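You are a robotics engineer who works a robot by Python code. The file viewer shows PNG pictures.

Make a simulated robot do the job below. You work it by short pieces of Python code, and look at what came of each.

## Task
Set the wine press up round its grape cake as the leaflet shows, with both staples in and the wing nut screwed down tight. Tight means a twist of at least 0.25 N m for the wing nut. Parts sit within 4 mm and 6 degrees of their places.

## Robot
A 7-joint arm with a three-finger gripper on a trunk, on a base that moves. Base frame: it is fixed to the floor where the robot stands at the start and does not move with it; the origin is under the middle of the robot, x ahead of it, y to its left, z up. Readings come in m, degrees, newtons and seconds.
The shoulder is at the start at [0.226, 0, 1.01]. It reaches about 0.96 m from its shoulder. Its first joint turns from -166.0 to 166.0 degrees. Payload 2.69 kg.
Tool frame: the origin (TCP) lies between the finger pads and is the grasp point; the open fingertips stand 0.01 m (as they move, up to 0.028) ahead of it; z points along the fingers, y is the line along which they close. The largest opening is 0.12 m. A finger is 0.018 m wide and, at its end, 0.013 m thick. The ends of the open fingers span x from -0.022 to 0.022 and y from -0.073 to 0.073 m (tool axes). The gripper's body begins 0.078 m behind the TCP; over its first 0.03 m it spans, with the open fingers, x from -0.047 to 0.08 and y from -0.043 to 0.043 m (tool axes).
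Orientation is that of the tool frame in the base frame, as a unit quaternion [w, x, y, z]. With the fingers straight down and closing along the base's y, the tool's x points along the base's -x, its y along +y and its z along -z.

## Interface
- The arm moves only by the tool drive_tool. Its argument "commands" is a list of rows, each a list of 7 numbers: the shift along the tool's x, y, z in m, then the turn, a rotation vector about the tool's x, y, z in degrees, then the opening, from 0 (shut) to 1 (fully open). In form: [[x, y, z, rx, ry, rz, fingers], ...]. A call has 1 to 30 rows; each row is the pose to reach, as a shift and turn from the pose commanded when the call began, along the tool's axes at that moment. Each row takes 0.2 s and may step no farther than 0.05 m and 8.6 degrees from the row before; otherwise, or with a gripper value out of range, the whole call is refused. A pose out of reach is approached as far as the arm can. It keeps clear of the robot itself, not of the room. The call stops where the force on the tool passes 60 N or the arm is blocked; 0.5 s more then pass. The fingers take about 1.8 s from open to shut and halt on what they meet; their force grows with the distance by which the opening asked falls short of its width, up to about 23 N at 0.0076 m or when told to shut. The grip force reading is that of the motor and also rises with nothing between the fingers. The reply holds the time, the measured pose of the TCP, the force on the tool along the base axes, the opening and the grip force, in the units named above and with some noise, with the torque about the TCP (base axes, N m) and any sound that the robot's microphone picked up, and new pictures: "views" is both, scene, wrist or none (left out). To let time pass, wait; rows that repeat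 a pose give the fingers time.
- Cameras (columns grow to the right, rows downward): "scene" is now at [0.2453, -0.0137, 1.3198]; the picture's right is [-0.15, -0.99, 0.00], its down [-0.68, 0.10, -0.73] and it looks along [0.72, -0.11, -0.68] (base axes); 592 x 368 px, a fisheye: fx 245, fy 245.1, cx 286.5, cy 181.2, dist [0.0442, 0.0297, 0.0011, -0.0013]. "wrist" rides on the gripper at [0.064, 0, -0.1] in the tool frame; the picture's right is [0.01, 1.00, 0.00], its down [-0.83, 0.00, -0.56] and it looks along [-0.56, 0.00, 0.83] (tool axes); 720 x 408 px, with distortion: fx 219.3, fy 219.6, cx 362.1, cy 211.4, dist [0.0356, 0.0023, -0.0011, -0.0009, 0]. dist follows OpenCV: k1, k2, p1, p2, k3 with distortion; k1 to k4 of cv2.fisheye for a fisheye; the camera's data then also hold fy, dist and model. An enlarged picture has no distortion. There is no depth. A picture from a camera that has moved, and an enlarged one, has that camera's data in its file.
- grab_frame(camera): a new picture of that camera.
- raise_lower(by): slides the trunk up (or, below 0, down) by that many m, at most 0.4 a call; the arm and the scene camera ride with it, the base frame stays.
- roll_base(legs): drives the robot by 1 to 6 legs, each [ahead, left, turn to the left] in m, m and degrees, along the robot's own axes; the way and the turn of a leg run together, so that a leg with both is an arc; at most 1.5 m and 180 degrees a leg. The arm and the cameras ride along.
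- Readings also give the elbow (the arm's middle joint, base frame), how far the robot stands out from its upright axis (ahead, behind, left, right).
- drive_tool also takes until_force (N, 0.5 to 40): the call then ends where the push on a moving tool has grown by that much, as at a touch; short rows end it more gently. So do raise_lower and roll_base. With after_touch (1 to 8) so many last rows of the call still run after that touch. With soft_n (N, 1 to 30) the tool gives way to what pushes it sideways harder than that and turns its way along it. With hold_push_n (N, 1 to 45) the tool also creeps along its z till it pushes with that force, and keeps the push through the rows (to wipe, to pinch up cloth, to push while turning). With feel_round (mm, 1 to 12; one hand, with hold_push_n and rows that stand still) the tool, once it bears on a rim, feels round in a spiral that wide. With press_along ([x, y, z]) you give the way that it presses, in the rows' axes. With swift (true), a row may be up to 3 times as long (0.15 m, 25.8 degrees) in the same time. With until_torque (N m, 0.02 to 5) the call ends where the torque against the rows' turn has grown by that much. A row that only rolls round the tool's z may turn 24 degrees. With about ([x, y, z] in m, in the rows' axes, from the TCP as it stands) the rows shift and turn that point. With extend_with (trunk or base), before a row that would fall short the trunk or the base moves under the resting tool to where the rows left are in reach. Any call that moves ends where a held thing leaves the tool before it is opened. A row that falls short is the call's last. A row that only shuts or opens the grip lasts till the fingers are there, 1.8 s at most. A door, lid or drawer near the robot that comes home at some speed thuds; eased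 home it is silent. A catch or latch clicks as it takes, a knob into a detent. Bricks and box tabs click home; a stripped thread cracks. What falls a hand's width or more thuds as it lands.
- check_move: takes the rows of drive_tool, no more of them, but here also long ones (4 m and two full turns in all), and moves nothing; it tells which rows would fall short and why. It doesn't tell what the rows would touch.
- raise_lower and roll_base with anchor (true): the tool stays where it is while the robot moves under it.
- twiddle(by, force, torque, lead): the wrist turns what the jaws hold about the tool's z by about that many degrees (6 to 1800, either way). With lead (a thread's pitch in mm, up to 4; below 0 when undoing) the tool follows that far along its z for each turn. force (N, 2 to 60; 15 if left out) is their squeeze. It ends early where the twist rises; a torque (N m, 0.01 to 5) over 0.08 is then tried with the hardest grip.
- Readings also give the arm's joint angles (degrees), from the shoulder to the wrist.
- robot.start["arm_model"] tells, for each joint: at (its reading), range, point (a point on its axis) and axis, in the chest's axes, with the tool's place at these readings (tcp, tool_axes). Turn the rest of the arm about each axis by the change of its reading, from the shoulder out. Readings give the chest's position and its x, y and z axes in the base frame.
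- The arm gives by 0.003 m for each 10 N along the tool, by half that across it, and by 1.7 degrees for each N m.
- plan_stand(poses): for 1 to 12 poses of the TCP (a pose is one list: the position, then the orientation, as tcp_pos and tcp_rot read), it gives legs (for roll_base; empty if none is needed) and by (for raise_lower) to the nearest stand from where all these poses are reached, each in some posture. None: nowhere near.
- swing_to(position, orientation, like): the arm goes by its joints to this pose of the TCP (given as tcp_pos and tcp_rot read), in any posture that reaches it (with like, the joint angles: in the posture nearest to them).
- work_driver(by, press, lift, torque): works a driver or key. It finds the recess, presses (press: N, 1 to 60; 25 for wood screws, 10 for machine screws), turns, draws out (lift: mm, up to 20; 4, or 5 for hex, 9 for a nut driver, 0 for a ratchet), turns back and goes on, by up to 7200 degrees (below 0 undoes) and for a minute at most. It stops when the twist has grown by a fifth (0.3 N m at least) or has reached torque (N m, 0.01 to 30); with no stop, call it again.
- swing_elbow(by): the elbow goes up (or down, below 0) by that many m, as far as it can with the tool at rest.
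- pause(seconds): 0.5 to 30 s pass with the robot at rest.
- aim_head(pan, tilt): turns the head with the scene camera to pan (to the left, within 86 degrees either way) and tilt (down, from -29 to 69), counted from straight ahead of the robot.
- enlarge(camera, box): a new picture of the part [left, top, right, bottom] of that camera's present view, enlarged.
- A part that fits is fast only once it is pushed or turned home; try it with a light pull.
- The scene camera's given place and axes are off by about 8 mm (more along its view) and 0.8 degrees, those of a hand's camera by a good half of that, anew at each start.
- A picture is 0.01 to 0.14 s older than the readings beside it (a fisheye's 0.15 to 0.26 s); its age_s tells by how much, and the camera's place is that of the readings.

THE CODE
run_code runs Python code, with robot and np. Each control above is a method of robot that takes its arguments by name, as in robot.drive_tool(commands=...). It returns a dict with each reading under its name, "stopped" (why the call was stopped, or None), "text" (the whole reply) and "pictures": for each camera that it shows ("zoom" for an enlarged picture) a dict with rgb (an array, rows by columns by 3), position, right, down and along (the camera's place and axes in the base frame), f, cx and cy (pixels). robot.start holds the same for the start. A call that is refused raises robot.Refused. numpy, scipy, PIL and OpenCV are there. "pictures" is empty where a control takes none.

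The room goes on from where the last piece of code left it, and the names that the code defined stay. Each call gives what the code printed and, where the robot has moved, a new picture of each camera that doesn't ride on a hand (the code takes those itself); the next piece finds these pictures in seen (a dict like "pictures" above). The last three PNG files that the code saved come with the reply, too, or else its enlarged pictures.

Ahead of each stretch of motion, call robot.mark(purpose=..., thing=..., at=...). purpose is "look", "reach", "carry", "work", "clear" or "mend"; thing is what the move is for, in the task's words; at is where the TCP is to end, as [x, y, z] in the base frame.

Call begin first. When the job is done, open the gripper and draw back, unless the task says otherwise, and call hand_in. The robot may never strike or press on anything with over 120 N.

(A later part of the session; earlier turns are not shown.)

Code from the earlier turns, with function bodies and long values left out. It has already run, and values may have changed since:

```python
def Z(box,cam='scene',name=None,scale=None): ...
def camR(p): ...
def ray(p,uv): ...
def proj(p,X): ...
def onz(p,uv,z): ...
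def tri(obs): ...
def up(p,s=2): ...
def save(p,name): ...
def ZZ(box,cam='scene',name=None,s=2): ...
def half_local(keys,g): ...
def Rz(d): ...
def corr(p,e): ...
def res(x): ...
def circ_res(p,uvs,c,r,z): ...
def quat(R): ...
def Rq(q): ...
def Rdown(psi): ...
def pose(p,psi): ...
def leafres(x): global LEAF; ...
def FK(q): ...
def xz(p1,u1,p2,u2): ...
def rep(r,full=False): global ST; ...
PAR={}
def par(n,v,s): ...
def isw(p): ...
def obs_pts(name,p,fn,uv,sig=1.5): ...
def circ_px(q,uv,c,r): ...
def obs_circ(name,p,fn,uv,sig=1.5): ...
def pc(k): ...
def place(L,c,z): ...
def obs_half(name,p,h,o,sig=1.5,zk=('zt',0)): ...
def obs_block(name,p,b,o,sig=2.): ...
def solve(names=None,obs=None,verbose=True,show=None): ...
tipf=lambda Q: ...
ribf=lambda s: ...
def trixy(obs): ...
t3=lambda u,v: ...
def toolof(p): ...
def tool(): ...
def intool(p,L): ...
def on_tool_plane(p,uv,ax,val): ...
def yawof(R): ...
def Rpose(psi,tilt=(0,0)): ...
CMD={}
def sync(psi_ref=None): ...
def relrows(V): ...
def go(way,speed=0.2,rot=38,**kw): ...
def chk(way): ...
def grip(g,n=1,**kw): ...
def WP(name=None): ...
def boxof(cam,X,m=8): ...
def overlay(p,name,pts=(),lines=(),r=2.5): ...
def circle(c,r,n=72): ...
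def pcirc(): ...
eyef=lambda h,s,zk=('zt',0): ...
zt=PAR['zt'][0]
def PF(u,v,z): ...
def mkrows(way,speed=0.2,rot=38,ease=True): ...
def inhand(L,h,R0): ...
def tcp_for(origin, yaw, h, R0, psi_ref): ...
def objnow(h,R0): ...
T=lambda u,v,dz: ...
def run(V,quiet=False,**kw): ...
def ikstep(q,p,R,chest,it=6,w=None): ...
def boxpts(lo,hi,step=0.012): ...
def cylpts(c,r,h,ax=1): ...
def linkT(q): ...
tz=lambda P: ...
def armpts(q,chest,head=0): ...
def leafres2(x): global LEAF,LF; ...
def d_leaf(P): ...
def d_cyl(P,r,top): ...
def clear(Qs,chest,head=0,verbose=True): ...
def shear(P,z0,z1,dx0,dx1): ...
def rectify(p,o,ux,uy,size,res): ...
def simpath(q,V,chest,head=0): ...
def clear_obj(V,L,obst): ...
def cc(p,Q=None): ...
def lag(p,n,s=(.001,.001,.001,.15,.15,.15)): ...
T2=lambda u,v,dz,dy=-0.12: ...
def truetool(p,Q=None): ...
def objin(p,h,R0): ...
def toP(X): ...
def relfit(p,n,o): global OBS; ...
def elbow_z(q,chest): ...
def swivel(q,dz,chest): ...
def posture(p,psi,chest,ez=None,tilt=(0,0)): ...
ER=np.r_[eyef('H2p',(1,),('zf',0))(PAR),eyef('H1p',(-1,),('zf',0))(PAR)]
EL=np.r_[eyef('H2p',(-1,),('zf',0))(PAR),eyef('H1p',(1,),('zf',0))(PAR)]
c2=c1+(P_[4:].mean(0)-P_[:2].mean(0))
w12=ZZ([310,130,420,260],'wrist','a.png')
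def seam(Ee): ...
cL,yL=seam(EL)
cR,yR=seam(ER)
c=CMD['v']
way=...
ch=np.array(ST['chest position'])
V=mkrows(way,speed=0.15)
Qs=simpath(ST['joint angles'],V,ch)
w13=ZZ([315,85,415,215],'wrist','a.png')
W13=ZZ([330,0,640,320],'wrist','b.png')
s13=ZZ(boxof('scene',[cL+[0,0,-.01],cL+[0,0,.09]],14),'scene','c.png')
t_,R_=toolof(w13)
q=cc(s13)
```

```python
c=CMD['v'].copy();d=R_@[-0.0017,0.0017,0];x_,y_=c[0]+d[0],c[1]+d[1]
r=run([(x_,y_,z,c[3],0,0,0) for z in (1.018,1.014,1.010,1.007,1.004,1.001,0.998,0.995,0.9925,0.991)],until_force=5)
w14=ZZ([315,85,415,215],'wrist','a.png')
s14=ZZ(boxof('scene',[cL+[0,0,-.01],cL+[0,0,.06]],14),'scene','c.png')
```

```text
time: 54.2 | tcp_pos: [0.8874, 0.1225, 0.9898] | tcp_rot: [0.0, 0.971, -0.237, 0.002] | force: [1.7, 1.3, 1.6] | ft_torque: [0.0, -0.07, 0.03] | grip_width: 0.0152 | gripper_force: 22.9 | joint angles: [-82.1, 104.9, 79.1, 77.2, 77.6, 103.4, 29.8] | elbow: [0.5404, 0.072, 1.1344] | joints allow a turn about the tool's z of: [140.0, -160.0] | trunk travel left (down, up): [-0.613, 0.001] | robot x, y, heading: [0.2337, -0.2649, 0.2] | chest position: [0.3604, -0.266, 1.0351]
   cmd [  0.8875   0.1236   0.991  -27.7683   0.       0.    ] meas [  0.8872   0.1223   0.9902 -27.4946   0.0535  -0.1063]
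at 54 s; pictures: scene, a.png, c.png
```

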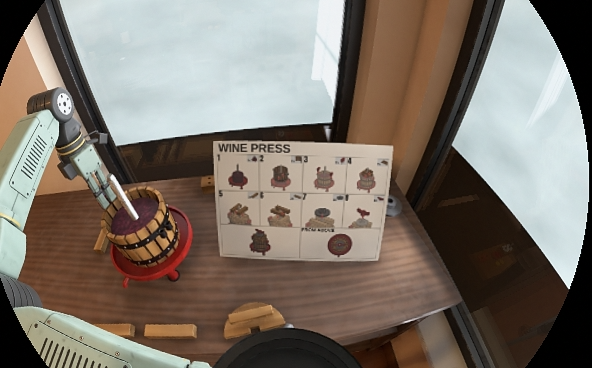

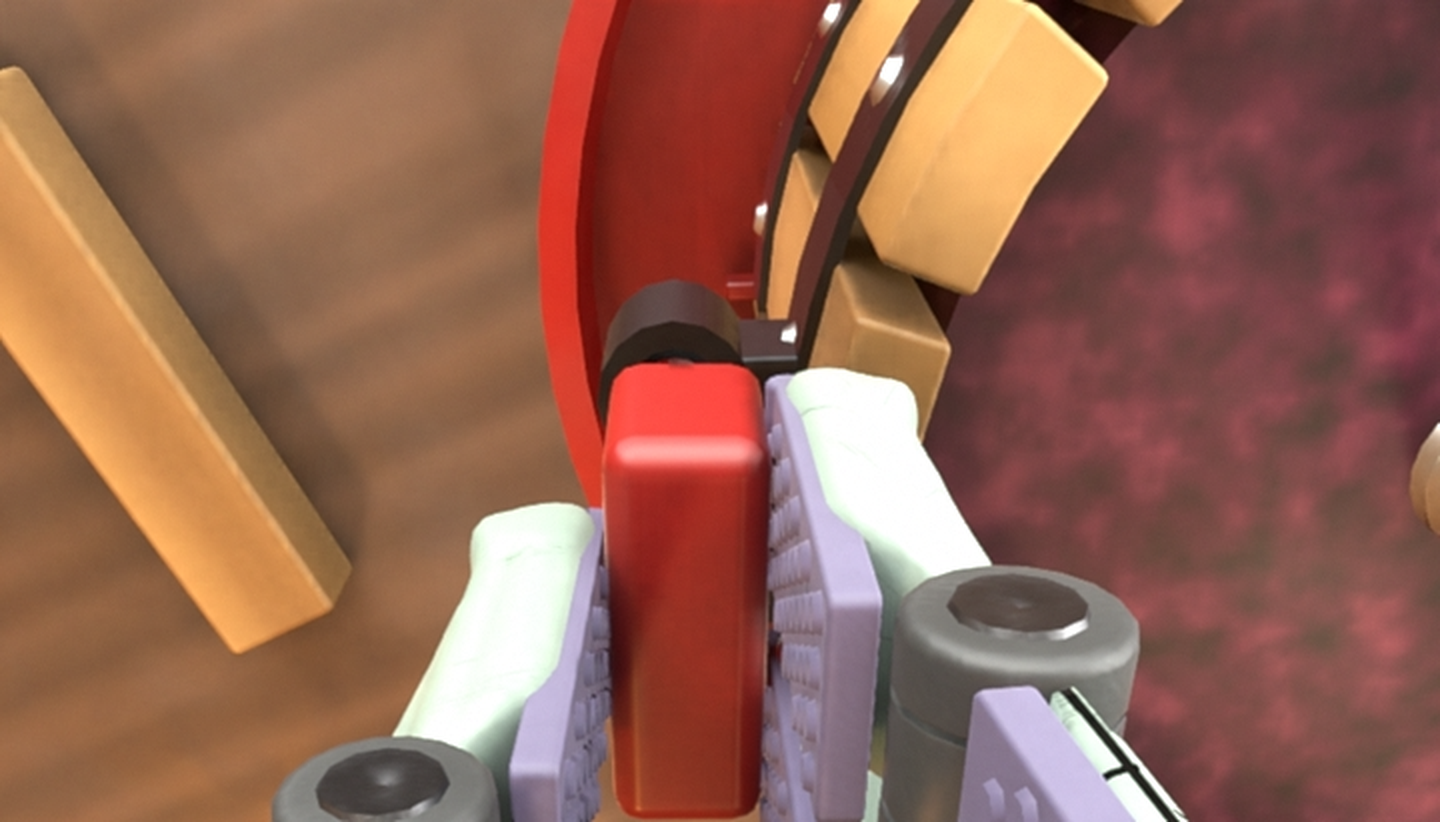

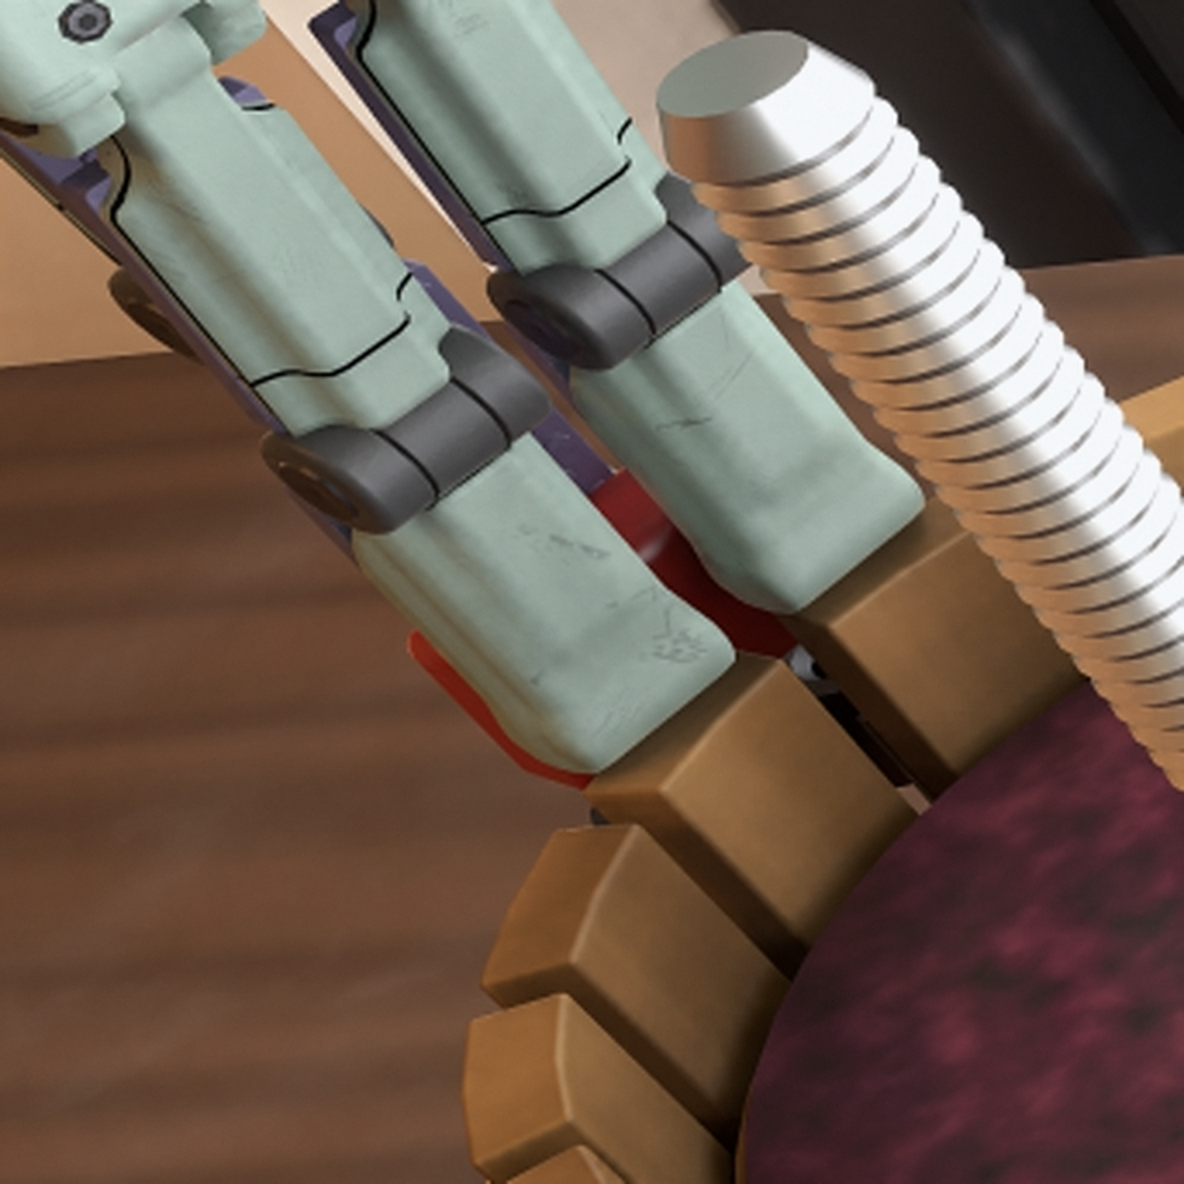

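```python
robot.mark(purpose='clear',thing='first staple',at=[float(cL[0]),float(cL[1]),1.002])
r=grip(0.19)
c=CMD['v'].copy()
r=go([(c[0]+.001,c[1]+.0005,1.003,c[3],0,0,.19)],speed=0.06)
w14=ZZ([315,85,415,215],'wrist','a.png')
s14=ZZ(boxof('scene',[cL+[0,0,-.01],cL+[0,0,.06]],14),'scene','c.png')
```

```text
time: 54.9 | tcp_pos: [0.8869, 0.1236, 0.991] | tcp_rot: [-0.001, 0.97, -0.241, 0.002] | force: [0.1, 1.2, 2.6] | mean force: [1.24, 1.18, 2.83] | ft_torque: [0.0, 0.07, -0.01] | grip_width: 0.0221 | gripper_force: 0.1 | joint angles: [-82.0, 104.9, 79.0, 77.1, 77.6, 103.5, 30.4] | elbow: [0.5402, 0.0732, 1.1354] | joints allow a turn about the tool's z of: [140.0, -160.0] | trunk travel left (down, up): [-0.613, 0.001] | robot x, y, heading: [0.2337, -0.2649, 0.2] | chest position: [0.3603, -0.266, 1.0351]
   cmd [  0.8875   0.1236   0.991  -27.7683   0.       0.    ] meas [  0.8877   0.1222   0.991  -27.9706   0.1562  -0.1385]
time: 55.6 | tcp_pos: [0.8878, 0.1235, 1.0025] | tcp_rot: [0.0, 0.97, -0.241, 0.002] | force: [-0.3, 1.0, 0.2] | ft_torque: [-0.03, 0.05, 0.0] | grip_width: 0.0226 | gripper_force: 0.1 | joint angles: [-81.5, 105.8, 78.6, 75.8, 77.1, 104.4, 30.9] | elbow: [0.5428, 0.0692, 1.1367] | joints allow a turn about the tool's z of: [140.0, -150.0] | trunk travel left (down, up): [-0.613, 0.001] | robot x, y, heading: [0.2337, -0.265, 0.2] | chest position: [0.3603, -0.266, 1.0351]
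   cmd [  0.8885   0.1241   1.003  -27.7683   0.       0.    ] meas [  0.8891   0.1227   1.0021 -27.9932   0.007   -0.0314]
at 56 s; pictures: scene, a.png, c.png
```

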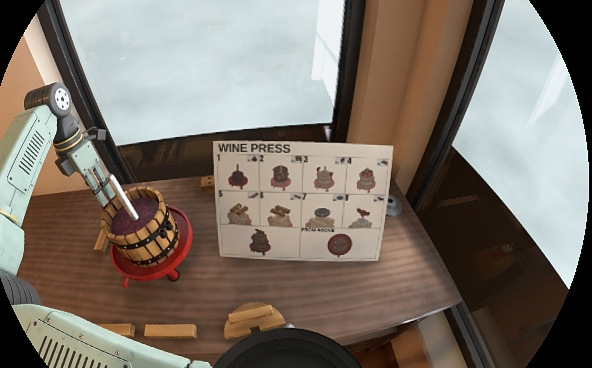

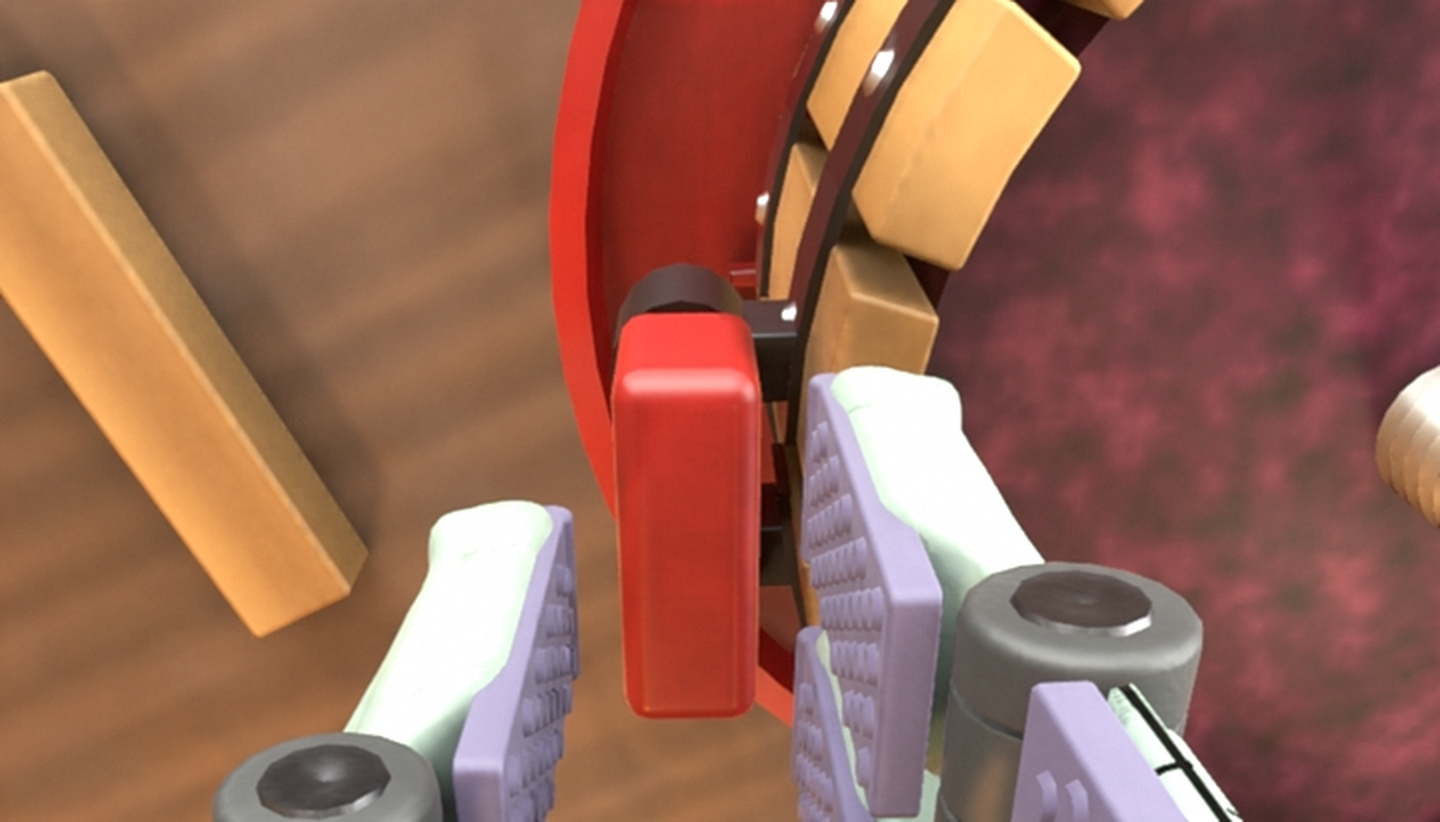

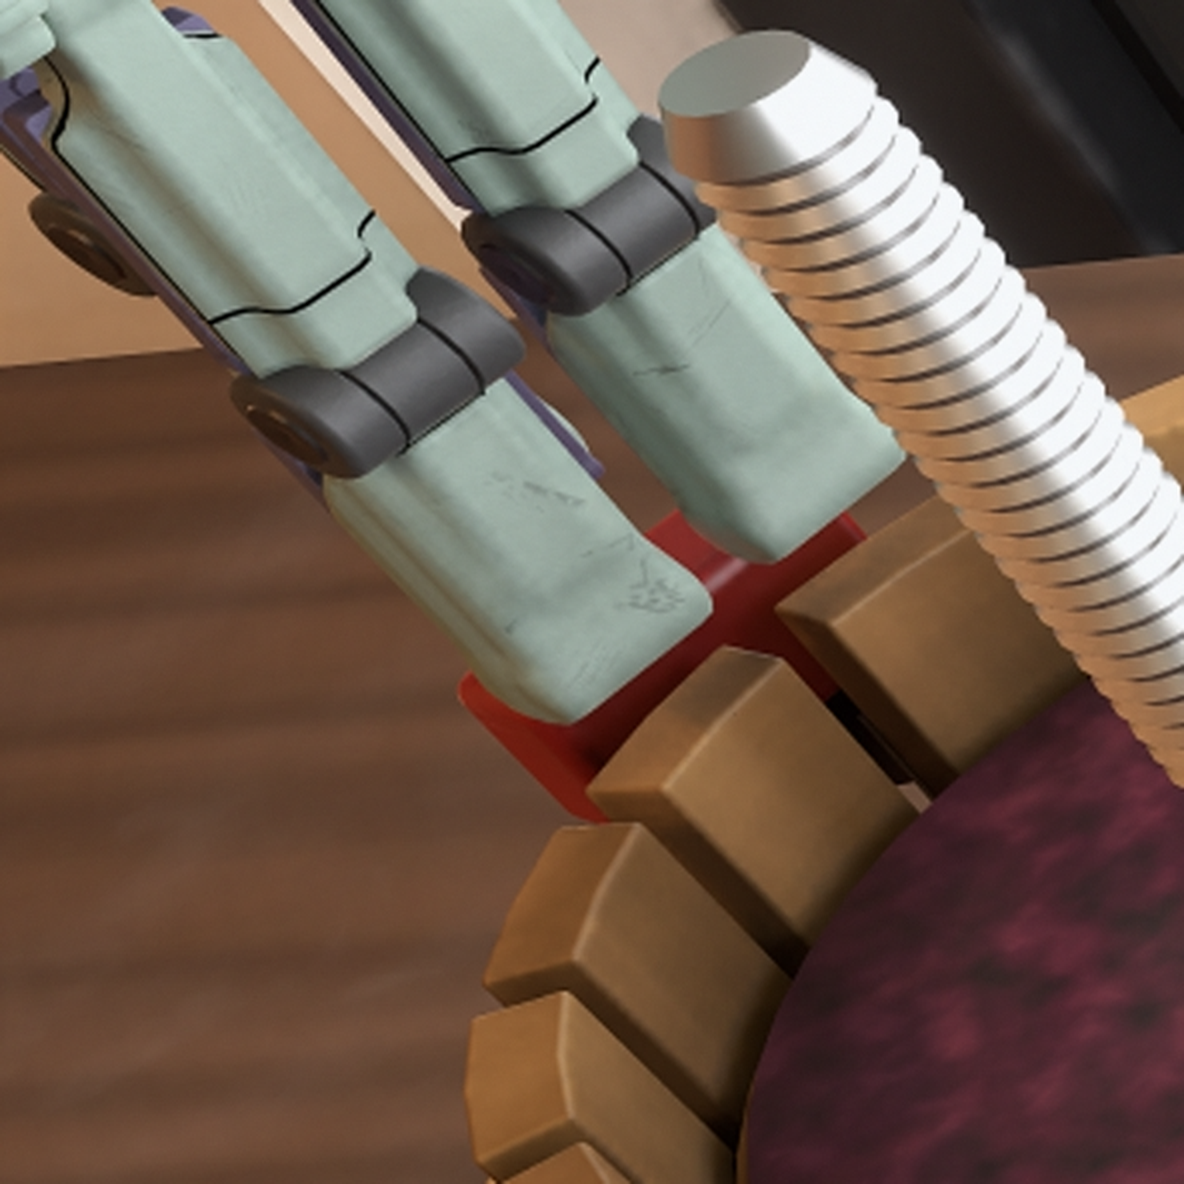

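```python
P0_=on_tool_plane(w13,[(604,490),(769,490),(686,819),(686,363),(686,467)],2,0.0175);print(P0_[1,1]-P0_[0,1],P0_[4,0]-P0_[2,0])
for z in (0.962,0.966,0.970,0.974):
    P_=onz(cc(w14),[(611,415),(761,415),(688,717),(686,392)],z);print(z,np.linalg.norm(P_[1]-P_[0]),np.linalg.norm(P_[3]-P_[2]))
print(tri([(cc(w14),(626,710)),(cc(s14),(460,683))]))
c=CMD['v']
way=[(0.92,0.125,1.015,-25,0,0,.25),(1.0,0.03,1.01,-12,0,0,.28),(c2[0]-.02,c2[1]+.04,0.965,1,0,0,.3),(c2[0],c2[1]-.001,0.905,3.3,0,0,.3)]
ch=np.array(ST['chest position']);V=mkrows(way+[(c2[0],c2[1],0.858,3.3,0,0,.3)]);Qs=simpath(ST['joint angles'],V,ch);print(Qs[-1].round());b=clear(Qs,ch);r=chk(way)
for v,q in zip(V,Qs): b=clear(q,ch,verbose=False);print(v[:3],b['leaf'][:2],b['spindle'][:2])
```

```text
0.014497508828171142 0.0371078971678896
0.962 0.015227861173968186 0.03775710162974443
0.966 0.014795181516429105 0.036684283220370414
0.97 0.014362501858890087 0.0356114648109964
0.974 0.013929822201351007 0.03453864640162237
(array([0.8757, 0.1383, 0.9643]), [0.0002175388209806509, 0.00021753882098055844])
[-42. 100.  96.  67.  78.  89. -27.]
{'leaf': (0.027, 'fore', 13), 'spindle': (0.053, 'l4', 13), 'basket': (0.065, 'elbow', 13), 'rwall': (0.538, 'upper', 10), 'bwall': (0.024, 'cam', 11)}
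13 every row is in reach
[0.9061 0.1249 1.0113] (0.248, 'cam') (0.053, 'body')
[0.9421 0.116  1.0146] (0.241, 'body') (0.059, 'body')
[0.9671 0.0864 1.0134] (0.213, 'body') (0.059, 'body')
[0.9869 0.053  1.0116] (0.184, 'body') (0.077, 'body')
[1.0062 0.0193 1.009 ] (0.157, 'body') (0.101, 'l4')
[ 1.0233 -0.0151  1.0037] (0.124, 'body') (0.093, 'l4')
[ 1.0382 -0.0501  0.9957] (0.089, 'body') (0.086, 'l4')
[ 1.052  -0.0848  0.9849] (0.06, 'body') (0.081, 'l4')
[ 1.0657 -0.118   0.9702] (0.049, 'body') (0.075, 'l4')
[ 1.0793 -0.1466  0.9479] (0.061, 'body') (0.069, 'l4')
[ 1.0889 -0.1661  0.9161] (0.069, 'fore') (0.064, 'l4')
[ 1.0897 -0.1678  0.8852] (0.045, 'fore') (0.056, 'l4')
[ 1.0897 -0.1673  0.8658] (0.031, 'fore') (0.053, 'l4')
[ 1.0897 -0.1669  0.858 ] (0.027, 'fore') (0.053, 'l4')
at 56 s; pictures: scene
```

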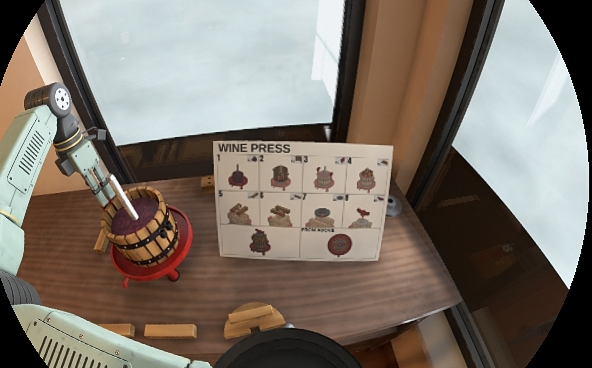

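```python
robot.mark(purpose='reach',thing='second staple',at=[float(c2[0]),float(c2[1]),0.858])
r=go(way)
ch=np.array(ST['chest position']);V=mkrows([(c2[0],c2[1],0.858,3.3,0,0,.3)]);Qs=simpath(ST['joint angles'],V,ch);b=clear(Qs,ch)
W15=WP('a.png');w15=ZZ([270,90,450,240],'wrist','b.png');w15n=ZZ([480,110,720,330],'wrist','c.png')
```

```text
time: 58.7 | tcp_pos: [1.0909, -0.1681, 0.904] | tcp_rot: [-0.002, 1.0, 0.031, 0.0] | force: [0.1, -0.1, 0.2] | ft_torque: [0.01, -0.02, 0.01] | grip_width: 0.035 | gripper_force: 0.1 | joint angles: [-41.0, 101.4, 90.6, 64.4, 79.5, 94.4, -26.9] | elbow: [0.7484, -0.0587, 1.1024] | joints allow a turn about the tool's z of: [190.0, -150.0] | trunk travel left (down, up): [-0.613, 0.001] | robot x, y, heading: [0.2337, -0.265, 0.2] | chest position: [0.3603, -0.266, 1.0351]
   cmd [ 1.0897 -0.1679  0.905   3.3     0.      0.    ] meas [ 1.0923 -0.1685  0.9045  3.5001  0.1708  0.0577]
{'leaf': (0.025, 'fore', 1), 'spindle': (0.053, 'l4', 1), 'basket': (0.056, 'elbow', 1), 'rwall': (0.543, 'upper', 0), 'bwall': (0.024, 'cam', 0)}
at 59 s; pictures: scene, a.png, b.png, c.png
```

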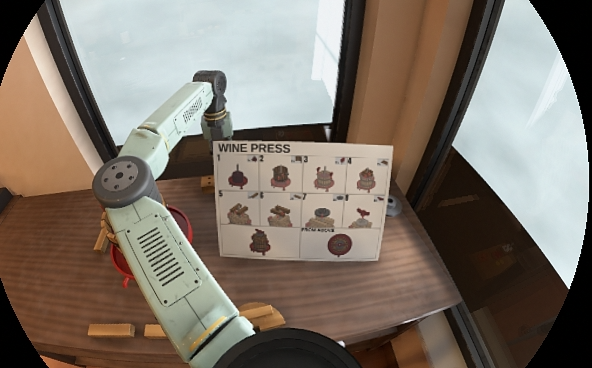

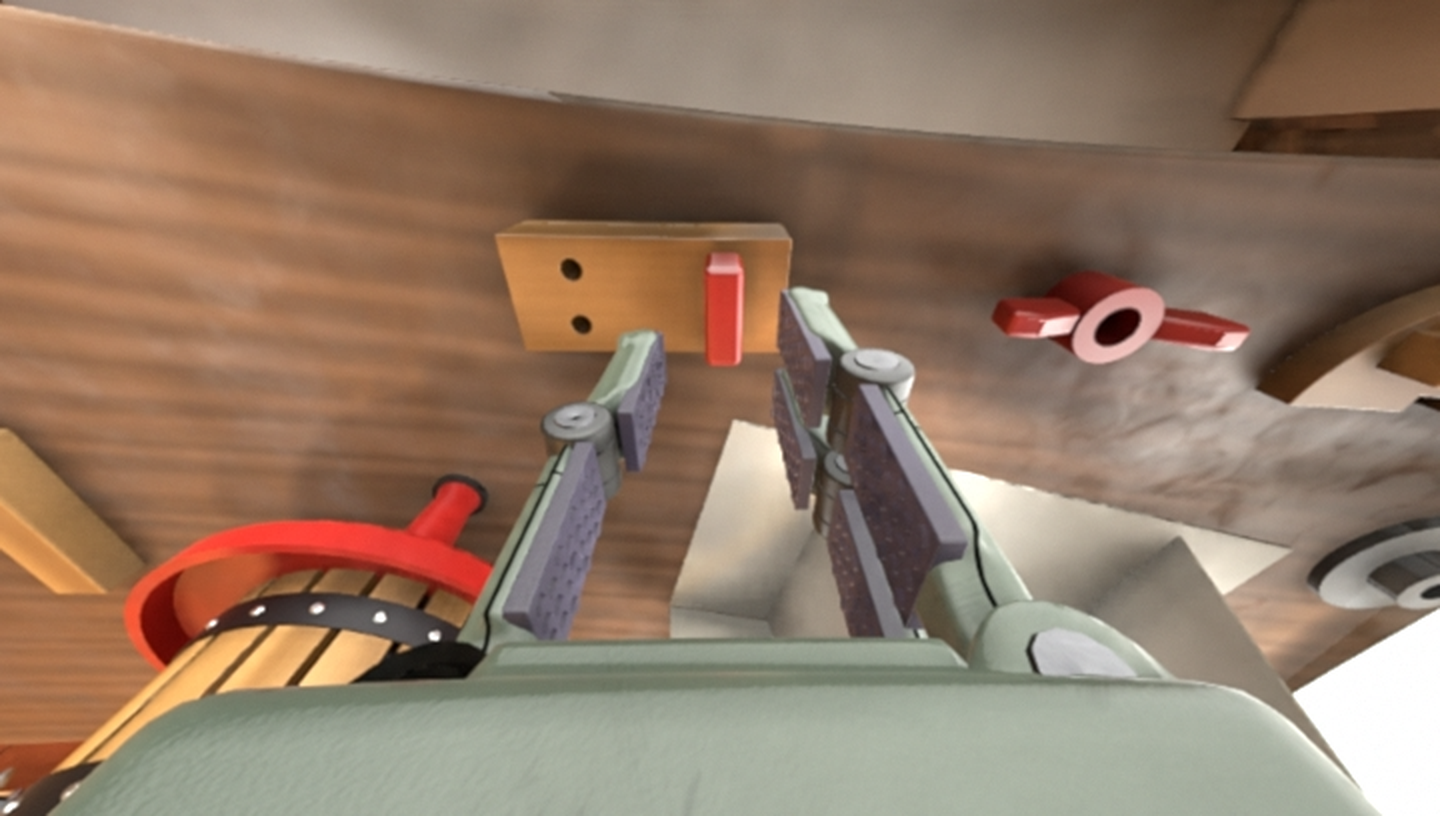

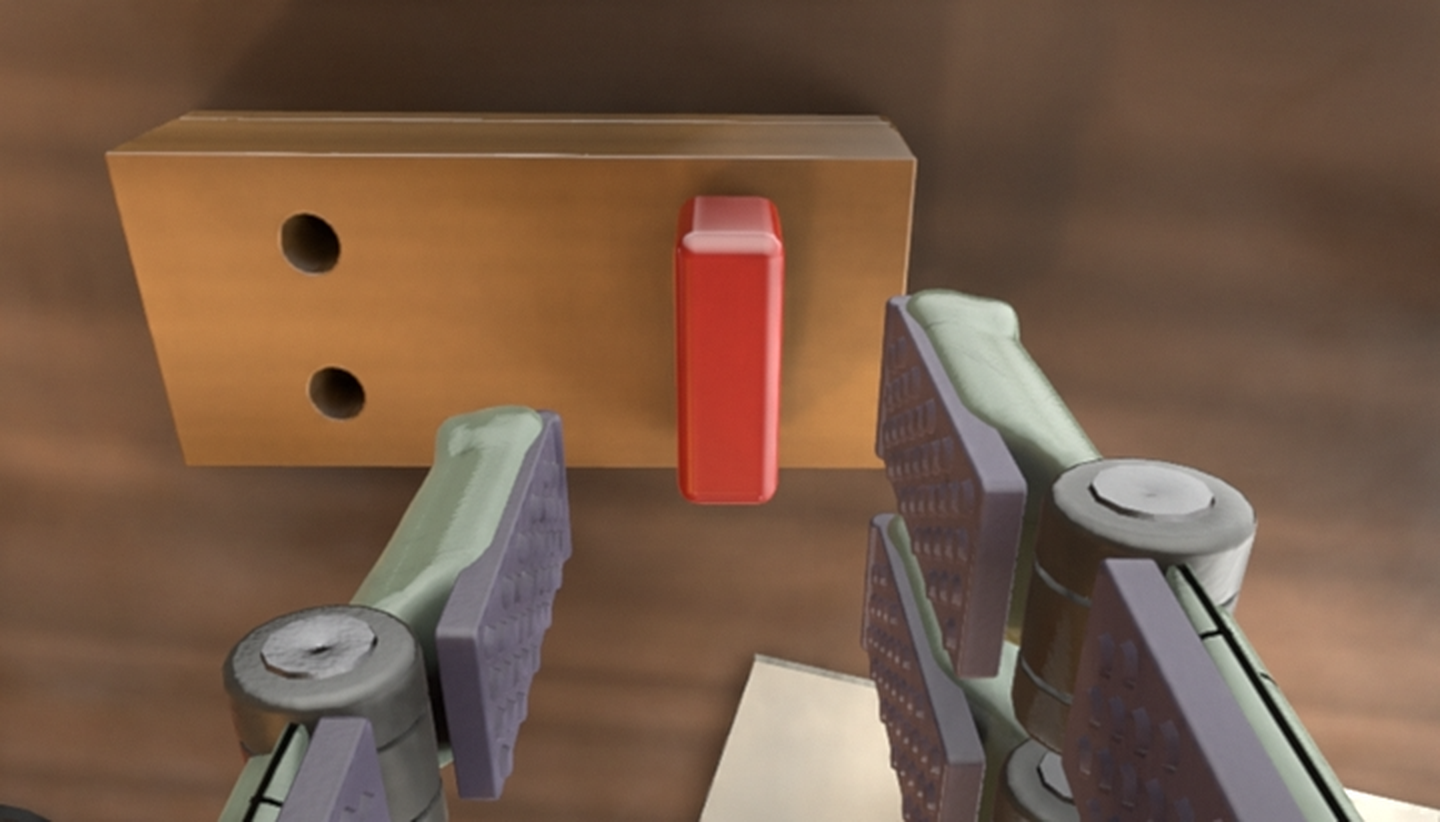

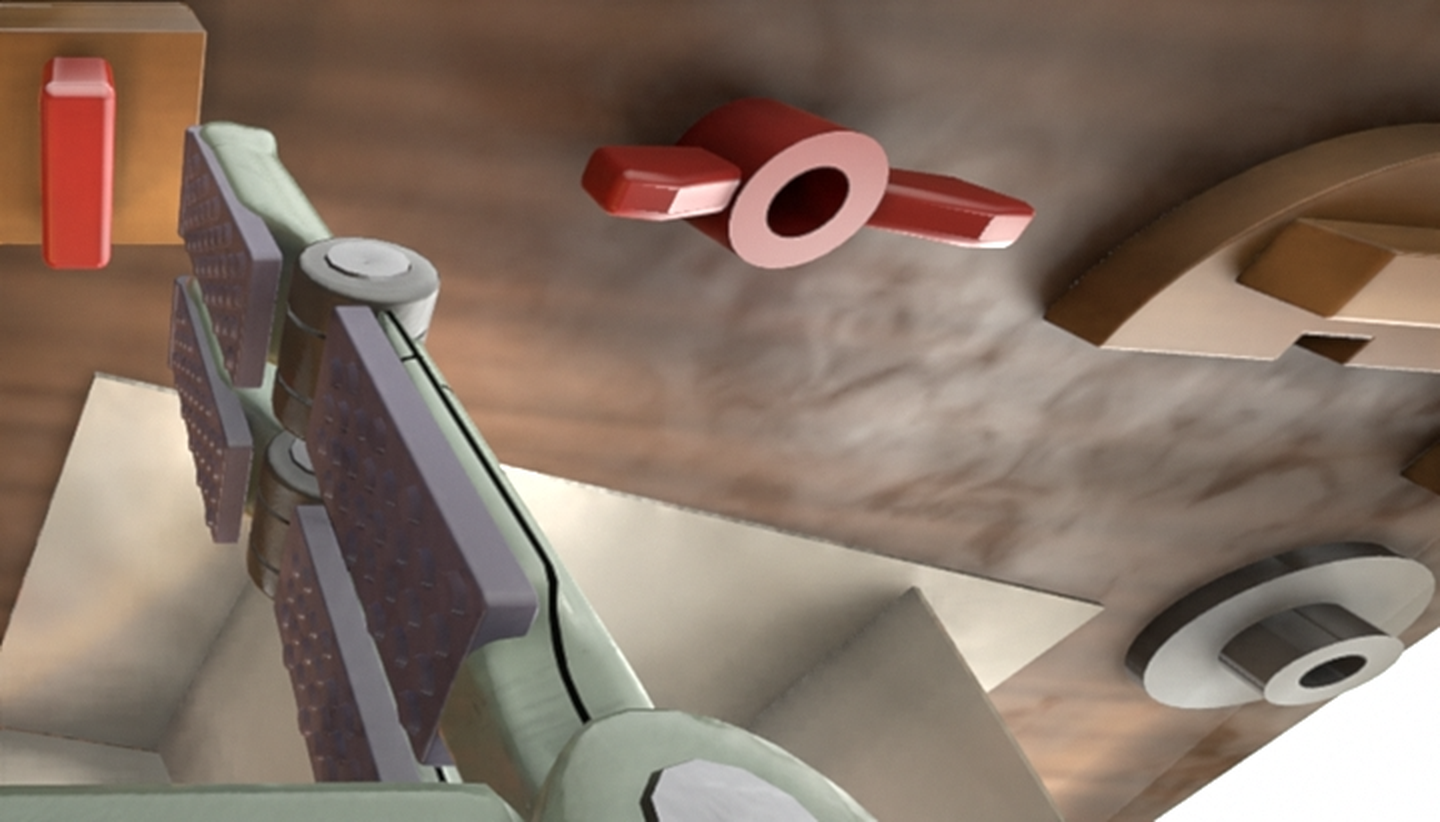

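```python
w15b=ZZ([615,135,720,215],'wrist');w15w=ZZ([640,230,720,315],'wrist');w15nut=ZZ([490,125,630,195],'wrist')
t_,R_=toolof(w15)
P_=onz(cc(w15),[(690,253),(770,253),(763,499),(692,499)],0.8387);c2m=P_.mean(0);print(c2m,(c2m-t_)@R_)
print('blockD corner',onz(cc(w15n),(1402,475),zt),'board2 corner',onz(cc(w15n),(1045,316),zt),'washer',onz(cc(w15n),(1290,632),zt+.008))
gs=np.array([1.0892,-0.1677,0.8582])
r=go([(*gs,3.3,0,0,.28)],speed=0.07)
r=grip(0)
w16=ZZ([310,130,420,260],'wrist','b.png')
c=CMD['v']
way=[(c[0],c[1],0.895,3.3,0,0,0),(c[0]-.004,c[1]+.008,0.93,3,0,0,0),(1.05,-0.09,1.0,-4,0,0,0),(0.93,-0.07,1.045,-17,0,0,0),(cR[0]+.02,cR[1]-.008,1.038,yR+1,0,0,0),(cR[0],cR[1],1.02,yR,0,0,0)]
ch=np.array(ST['chest position']);V=mkrows(way,speed=0.15);Qs=simpath(ST['joint angles'],V,ch);b=clear(Qs,ch)
if 0.012<ST['grip_width']<0.018 and b['leaf'][0]>0.02 and b['spindle'][0]>0.02:
    robot.mark(purpose='carry',thing='second staple',at=[float(cR[0]),float(cR[1]),0.992])
    r=go(way,speed=0.15)
    w17=ZZ([315,85,415,215],'wrist','a.png')
    s17=ZZ(boxof('scene',[cR+[0,0,-.01],cR+[0,0,.07]],14),'scene','c.png')
```

```text
[ 1.0902 -0.1692  0.8387] [-0.0021  0.0008  0.0658]
blockD corner [ 0.9899 -0.6516  0.7778] board2 corner [ 1.0443 -0.4765  0.7778] washer [ 0.9159 -0.6668  0.7858]
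time: 60.2 | tcp_pos: [1.0914, -0.1674, 0.8559] | tcp_rot: [-0.002, 1.0, 0.031, 0.0] | force: [0.4, 0.5, -0.4] | ft_torque: [0.0, 0.0, -0.03] | grip_width: 0.035 | gripper_force: 0.0 | joint angles: [-41.7, 98.0, 92.8, 66.6, 81.6, 90.7, -27.8] | elbow: [0.7479, -0.0534, 1.0837] | joints allow a turn about the tool's z of: [200.0, -140.0] | trunk travel left (down, up): [-0.613, 0.001] | robot x, y, heading: [0.2337, -0.265, 0.2] | chest position: [0.3604, -0.266, 1.0351]
   cmd [ 1.0892 -0.1677  0.8582  3.3     0.      0.    ] meas [ 1.0915 -0.1688  0.8571  3.4924  0.0406  0.0287]
time: 61.1 | tcp_pos: [1.0905, -0.1683, 0.859] | tcp_rot: [-0.002, 1.0, 0.031, 0.0] | force: [-0.4, -0.2, 0.4] | mean force: [-0.03, -0.27, -0.19] | ft_torque: [-0.02, 0.02, 0.01] | grip_width: 0.0151 | gripper_force: 23.2 | joint angles: [-41.7, 98.1, 92.7, 66.6, 81.6, 90.7, -27.8] | elbow: [0.7486, -0.0532, 1.0823] | joints allow a turn about the tool's z of: [200.0, -140.0] | trunk travel left (down, up): [-0.613, 0.001] | robot x, y, heading: [0.2337, -0.265, 0.2] | chest position: [0.3604, -0.266, 1.0351]
   cmd [ 1.0892 -0.1677  0.8582  3.3     0.      0.    ] meas [ 1.0911 -0.1674  0.8577  3.4962 -0.0314  0.1171]
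{'leaf': (0.033, 'fore', 0), 'spindle': (0.05, 'body', 16), 'basket': (0.064, 'elbow', 0), 'rwall': (0.542, 'upper', 2), 'bwall': (0.025, 'cam', 1)}
time: 65.0 | tcp_pos: [0.8098, -0.0465, 1.0204] | tcp_rot: [0.002, 0.971, -0.238, 0.0] | force: [-0.2, 0.5, 0.1] | ft_torque: [0.01, 0.0, 0.02] | grip_width: 0.0151 | gripper_force: 23.0 | joint angles: [-91.0, 107.5, 67.5, 110.6, 64.9, 103.7, 1.9] | elbow: [0.48, 0.072, 1.1582] | joints allow a turn about the tool's z of: [170.0, -30.0] | trunk travel left (down, up): [-0.613, 0.001] | robot x, y, heading: [0.2337, -0.265, 0.2] | chest position: [0.3595, -0.2667, 1.0358]
   cmd [  0.8092  -0.0461   1.02   -27.9369   0.       0.    ] meas [  0.8098  -0.0474   1.0199 -27.5806  -0.1676   0.2974]
at 65 s; pictures: scene, b.png, a.png, c.png
```

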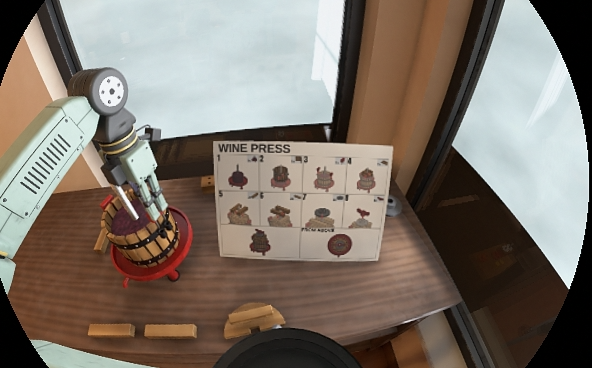

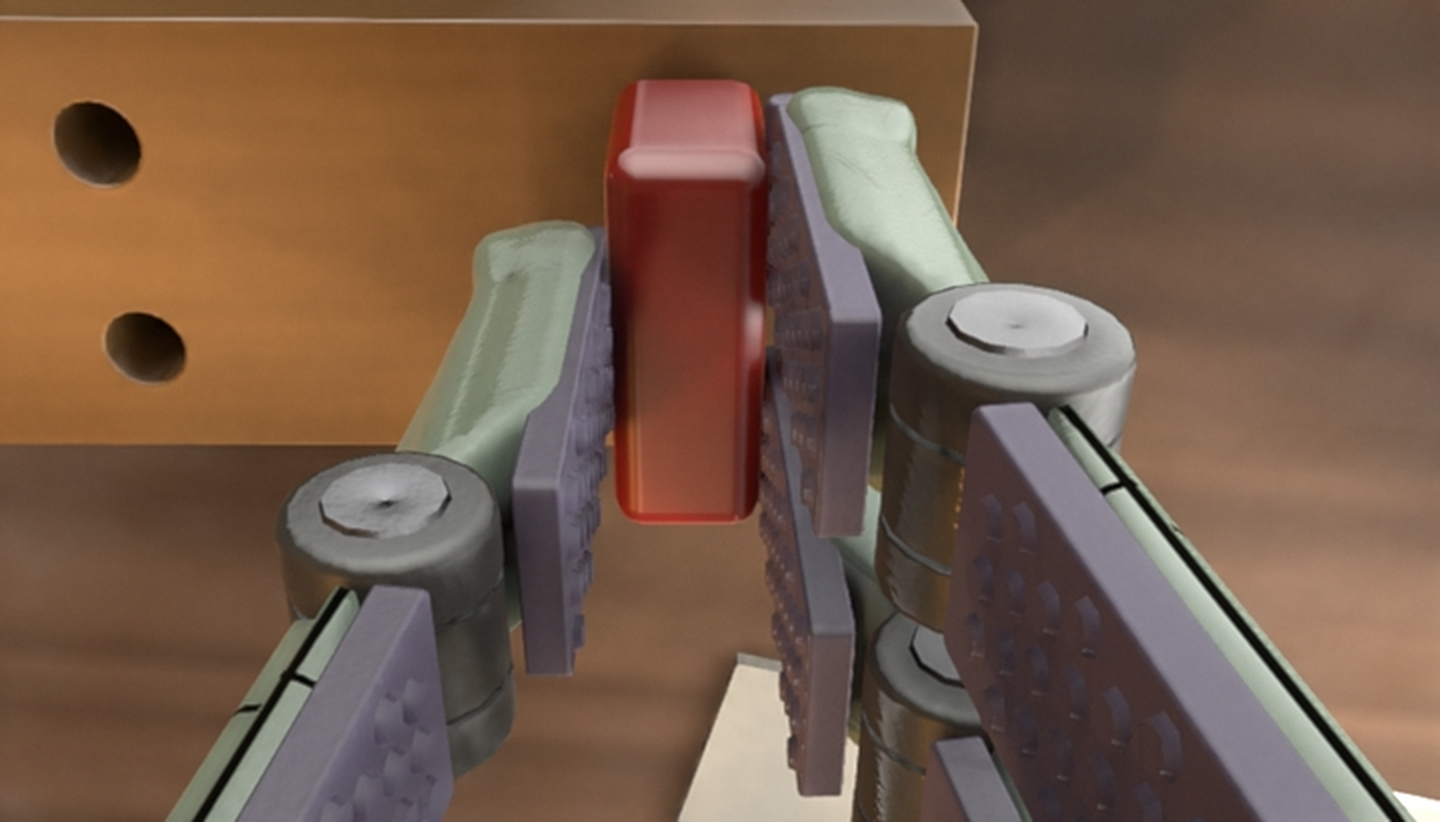

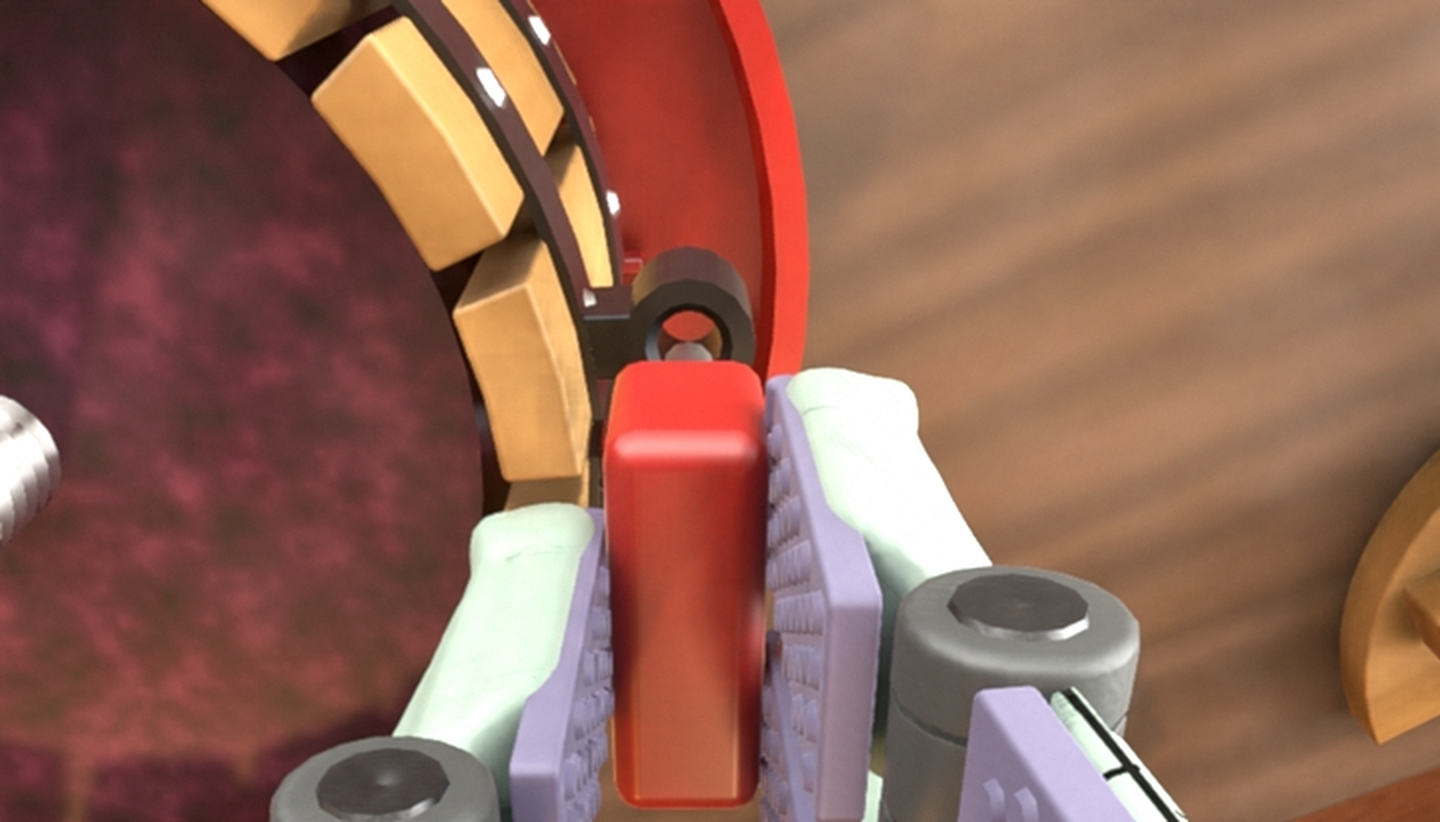

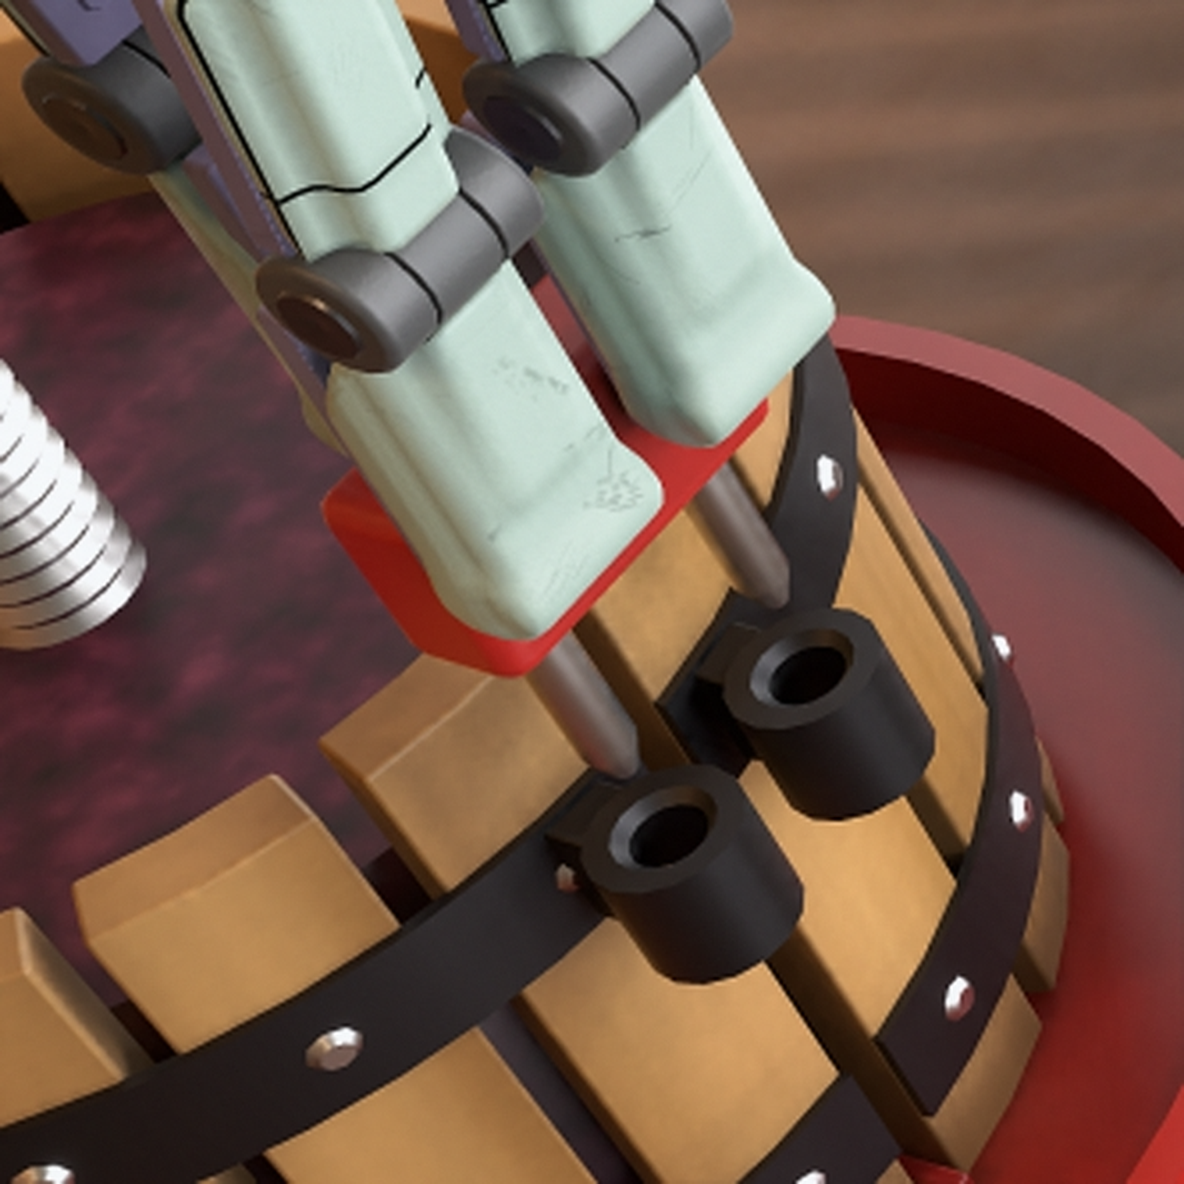

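```python
t_,R_=toolof(w17)
print('eye',on_tool_plane(w17,[(691,343)],2,t_[2]-0.9395),'pin',on_tool_plane(w17,[(688,363)],2,0.068))
Es=onz(cc(s17),[(660,826),(801,666)],0.9395);print(toP(Es),(Es-t_)@R_)
q=cc(s17)
for uv in ((625,770),(777,600)):
    o=R_.T@(q['position']-t_);d=ray(q,uv)@R_;print('tip',o-d*o[1]/d[1])
c=CMD['v'].copy();d=R_@[-0.0007,0.0003,0];x_,y_=c[0]+d[0],c[1]+d[1]
r=run([(x_,y_,z,c[3],0,0,0) for z in (1.016,1.012,1.008,1.005,1.002,0.999,0.996,0.994,0.993)],until_force=5)
if not r['stopped']:
    robot.mark(purpose='clear',thing='second staple',at=[float(cR[0]),float(cR[1]),1.02])
    r=grip(0.19)
s18=ZZ(boxof('scene',[cR+[0,0,-.01],cR+[0,0,.07]],14),'scene','c.png')
```

```text
eye [[ 0.0097 -0.0001  0.0804]] pin [[ 0.0108 -0.0005  0.068 ]]
[[-0.0106 -0.0931  0.9395]
 [ 0.0121 -0.0942  0.9395]] [[-0.0123 -0.0016  0.0804]
 [ 0.0105 -0.0015  0.0804]]
tip [-0.0129  0.      0.0683]
tip [0.0112 0.     0.0684]
time: 67.2 | tcp_pos: [0.8099, -0.0449, 0.9912] | tcp_rot: [0.002, 0.971, -0.238, -0.001] | force: [-0.1, 0.2, -0.3] | ft_torque: [-0.04, 0.01, -0.04] | grip_width: 0.0151 | gripper_force: 22.9 | joint angles: [-91.6, 105.3, 70.0, 113.2, 67.4, 101.5, 1.4] | elbow: [0.4818, 0.0782, 1.1453] | joints allow a turn about the tool's z of: [170.0, -40.0] | trunk travel left (down, up): [-0.613, 0.001] | robot x, y, heading: [0.2337, -0.265, 0.2] | chest position: [0.3595, -0.2667, 1.0358]
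   cmd [  0.8085  -0.0461   0.993  -27.9369   0.       0.    ] meas [  0.8083  -0.0455   0.9909 -27.5756  -0.2238   0.2781]
time: 67.7 | tcp_pos: [0.8099, -0.0449, 0.9914] | tcp_rot: [0.001, 0.97, -0.243, 0.0] | force: [0.4, 0.6, 0.4] | mean force: [0.09, -0.01, -0.41] | ft_torque: [-0.02, 0.01, 0.01] | grip_width: 0.0224 | gripper_force: 0.1 | joint angles: [-91.6, 105.2, 70.0, 113.2, 67.5, 101.6, 1.9] | elbow: [0.4818, 0.0782, 1.1453] | joints allow a turn about the tool's z of: [170.0, -40.0] | trunk travel left (down, up): [-0.613, 0.001] | robot x, y, heading: [0.2337, -0.265, 0.2] | chest position: [0.3595, -0.2667, 1.0358]
   cmd [  0.8085  -0.0461   0.993  -27.9369   0.       0.    ] meas [  0.8093  -0.0458   0.9911 -28.0733  -0.2017   0.2541]
at 68 s; pictures: scene, c.png
```

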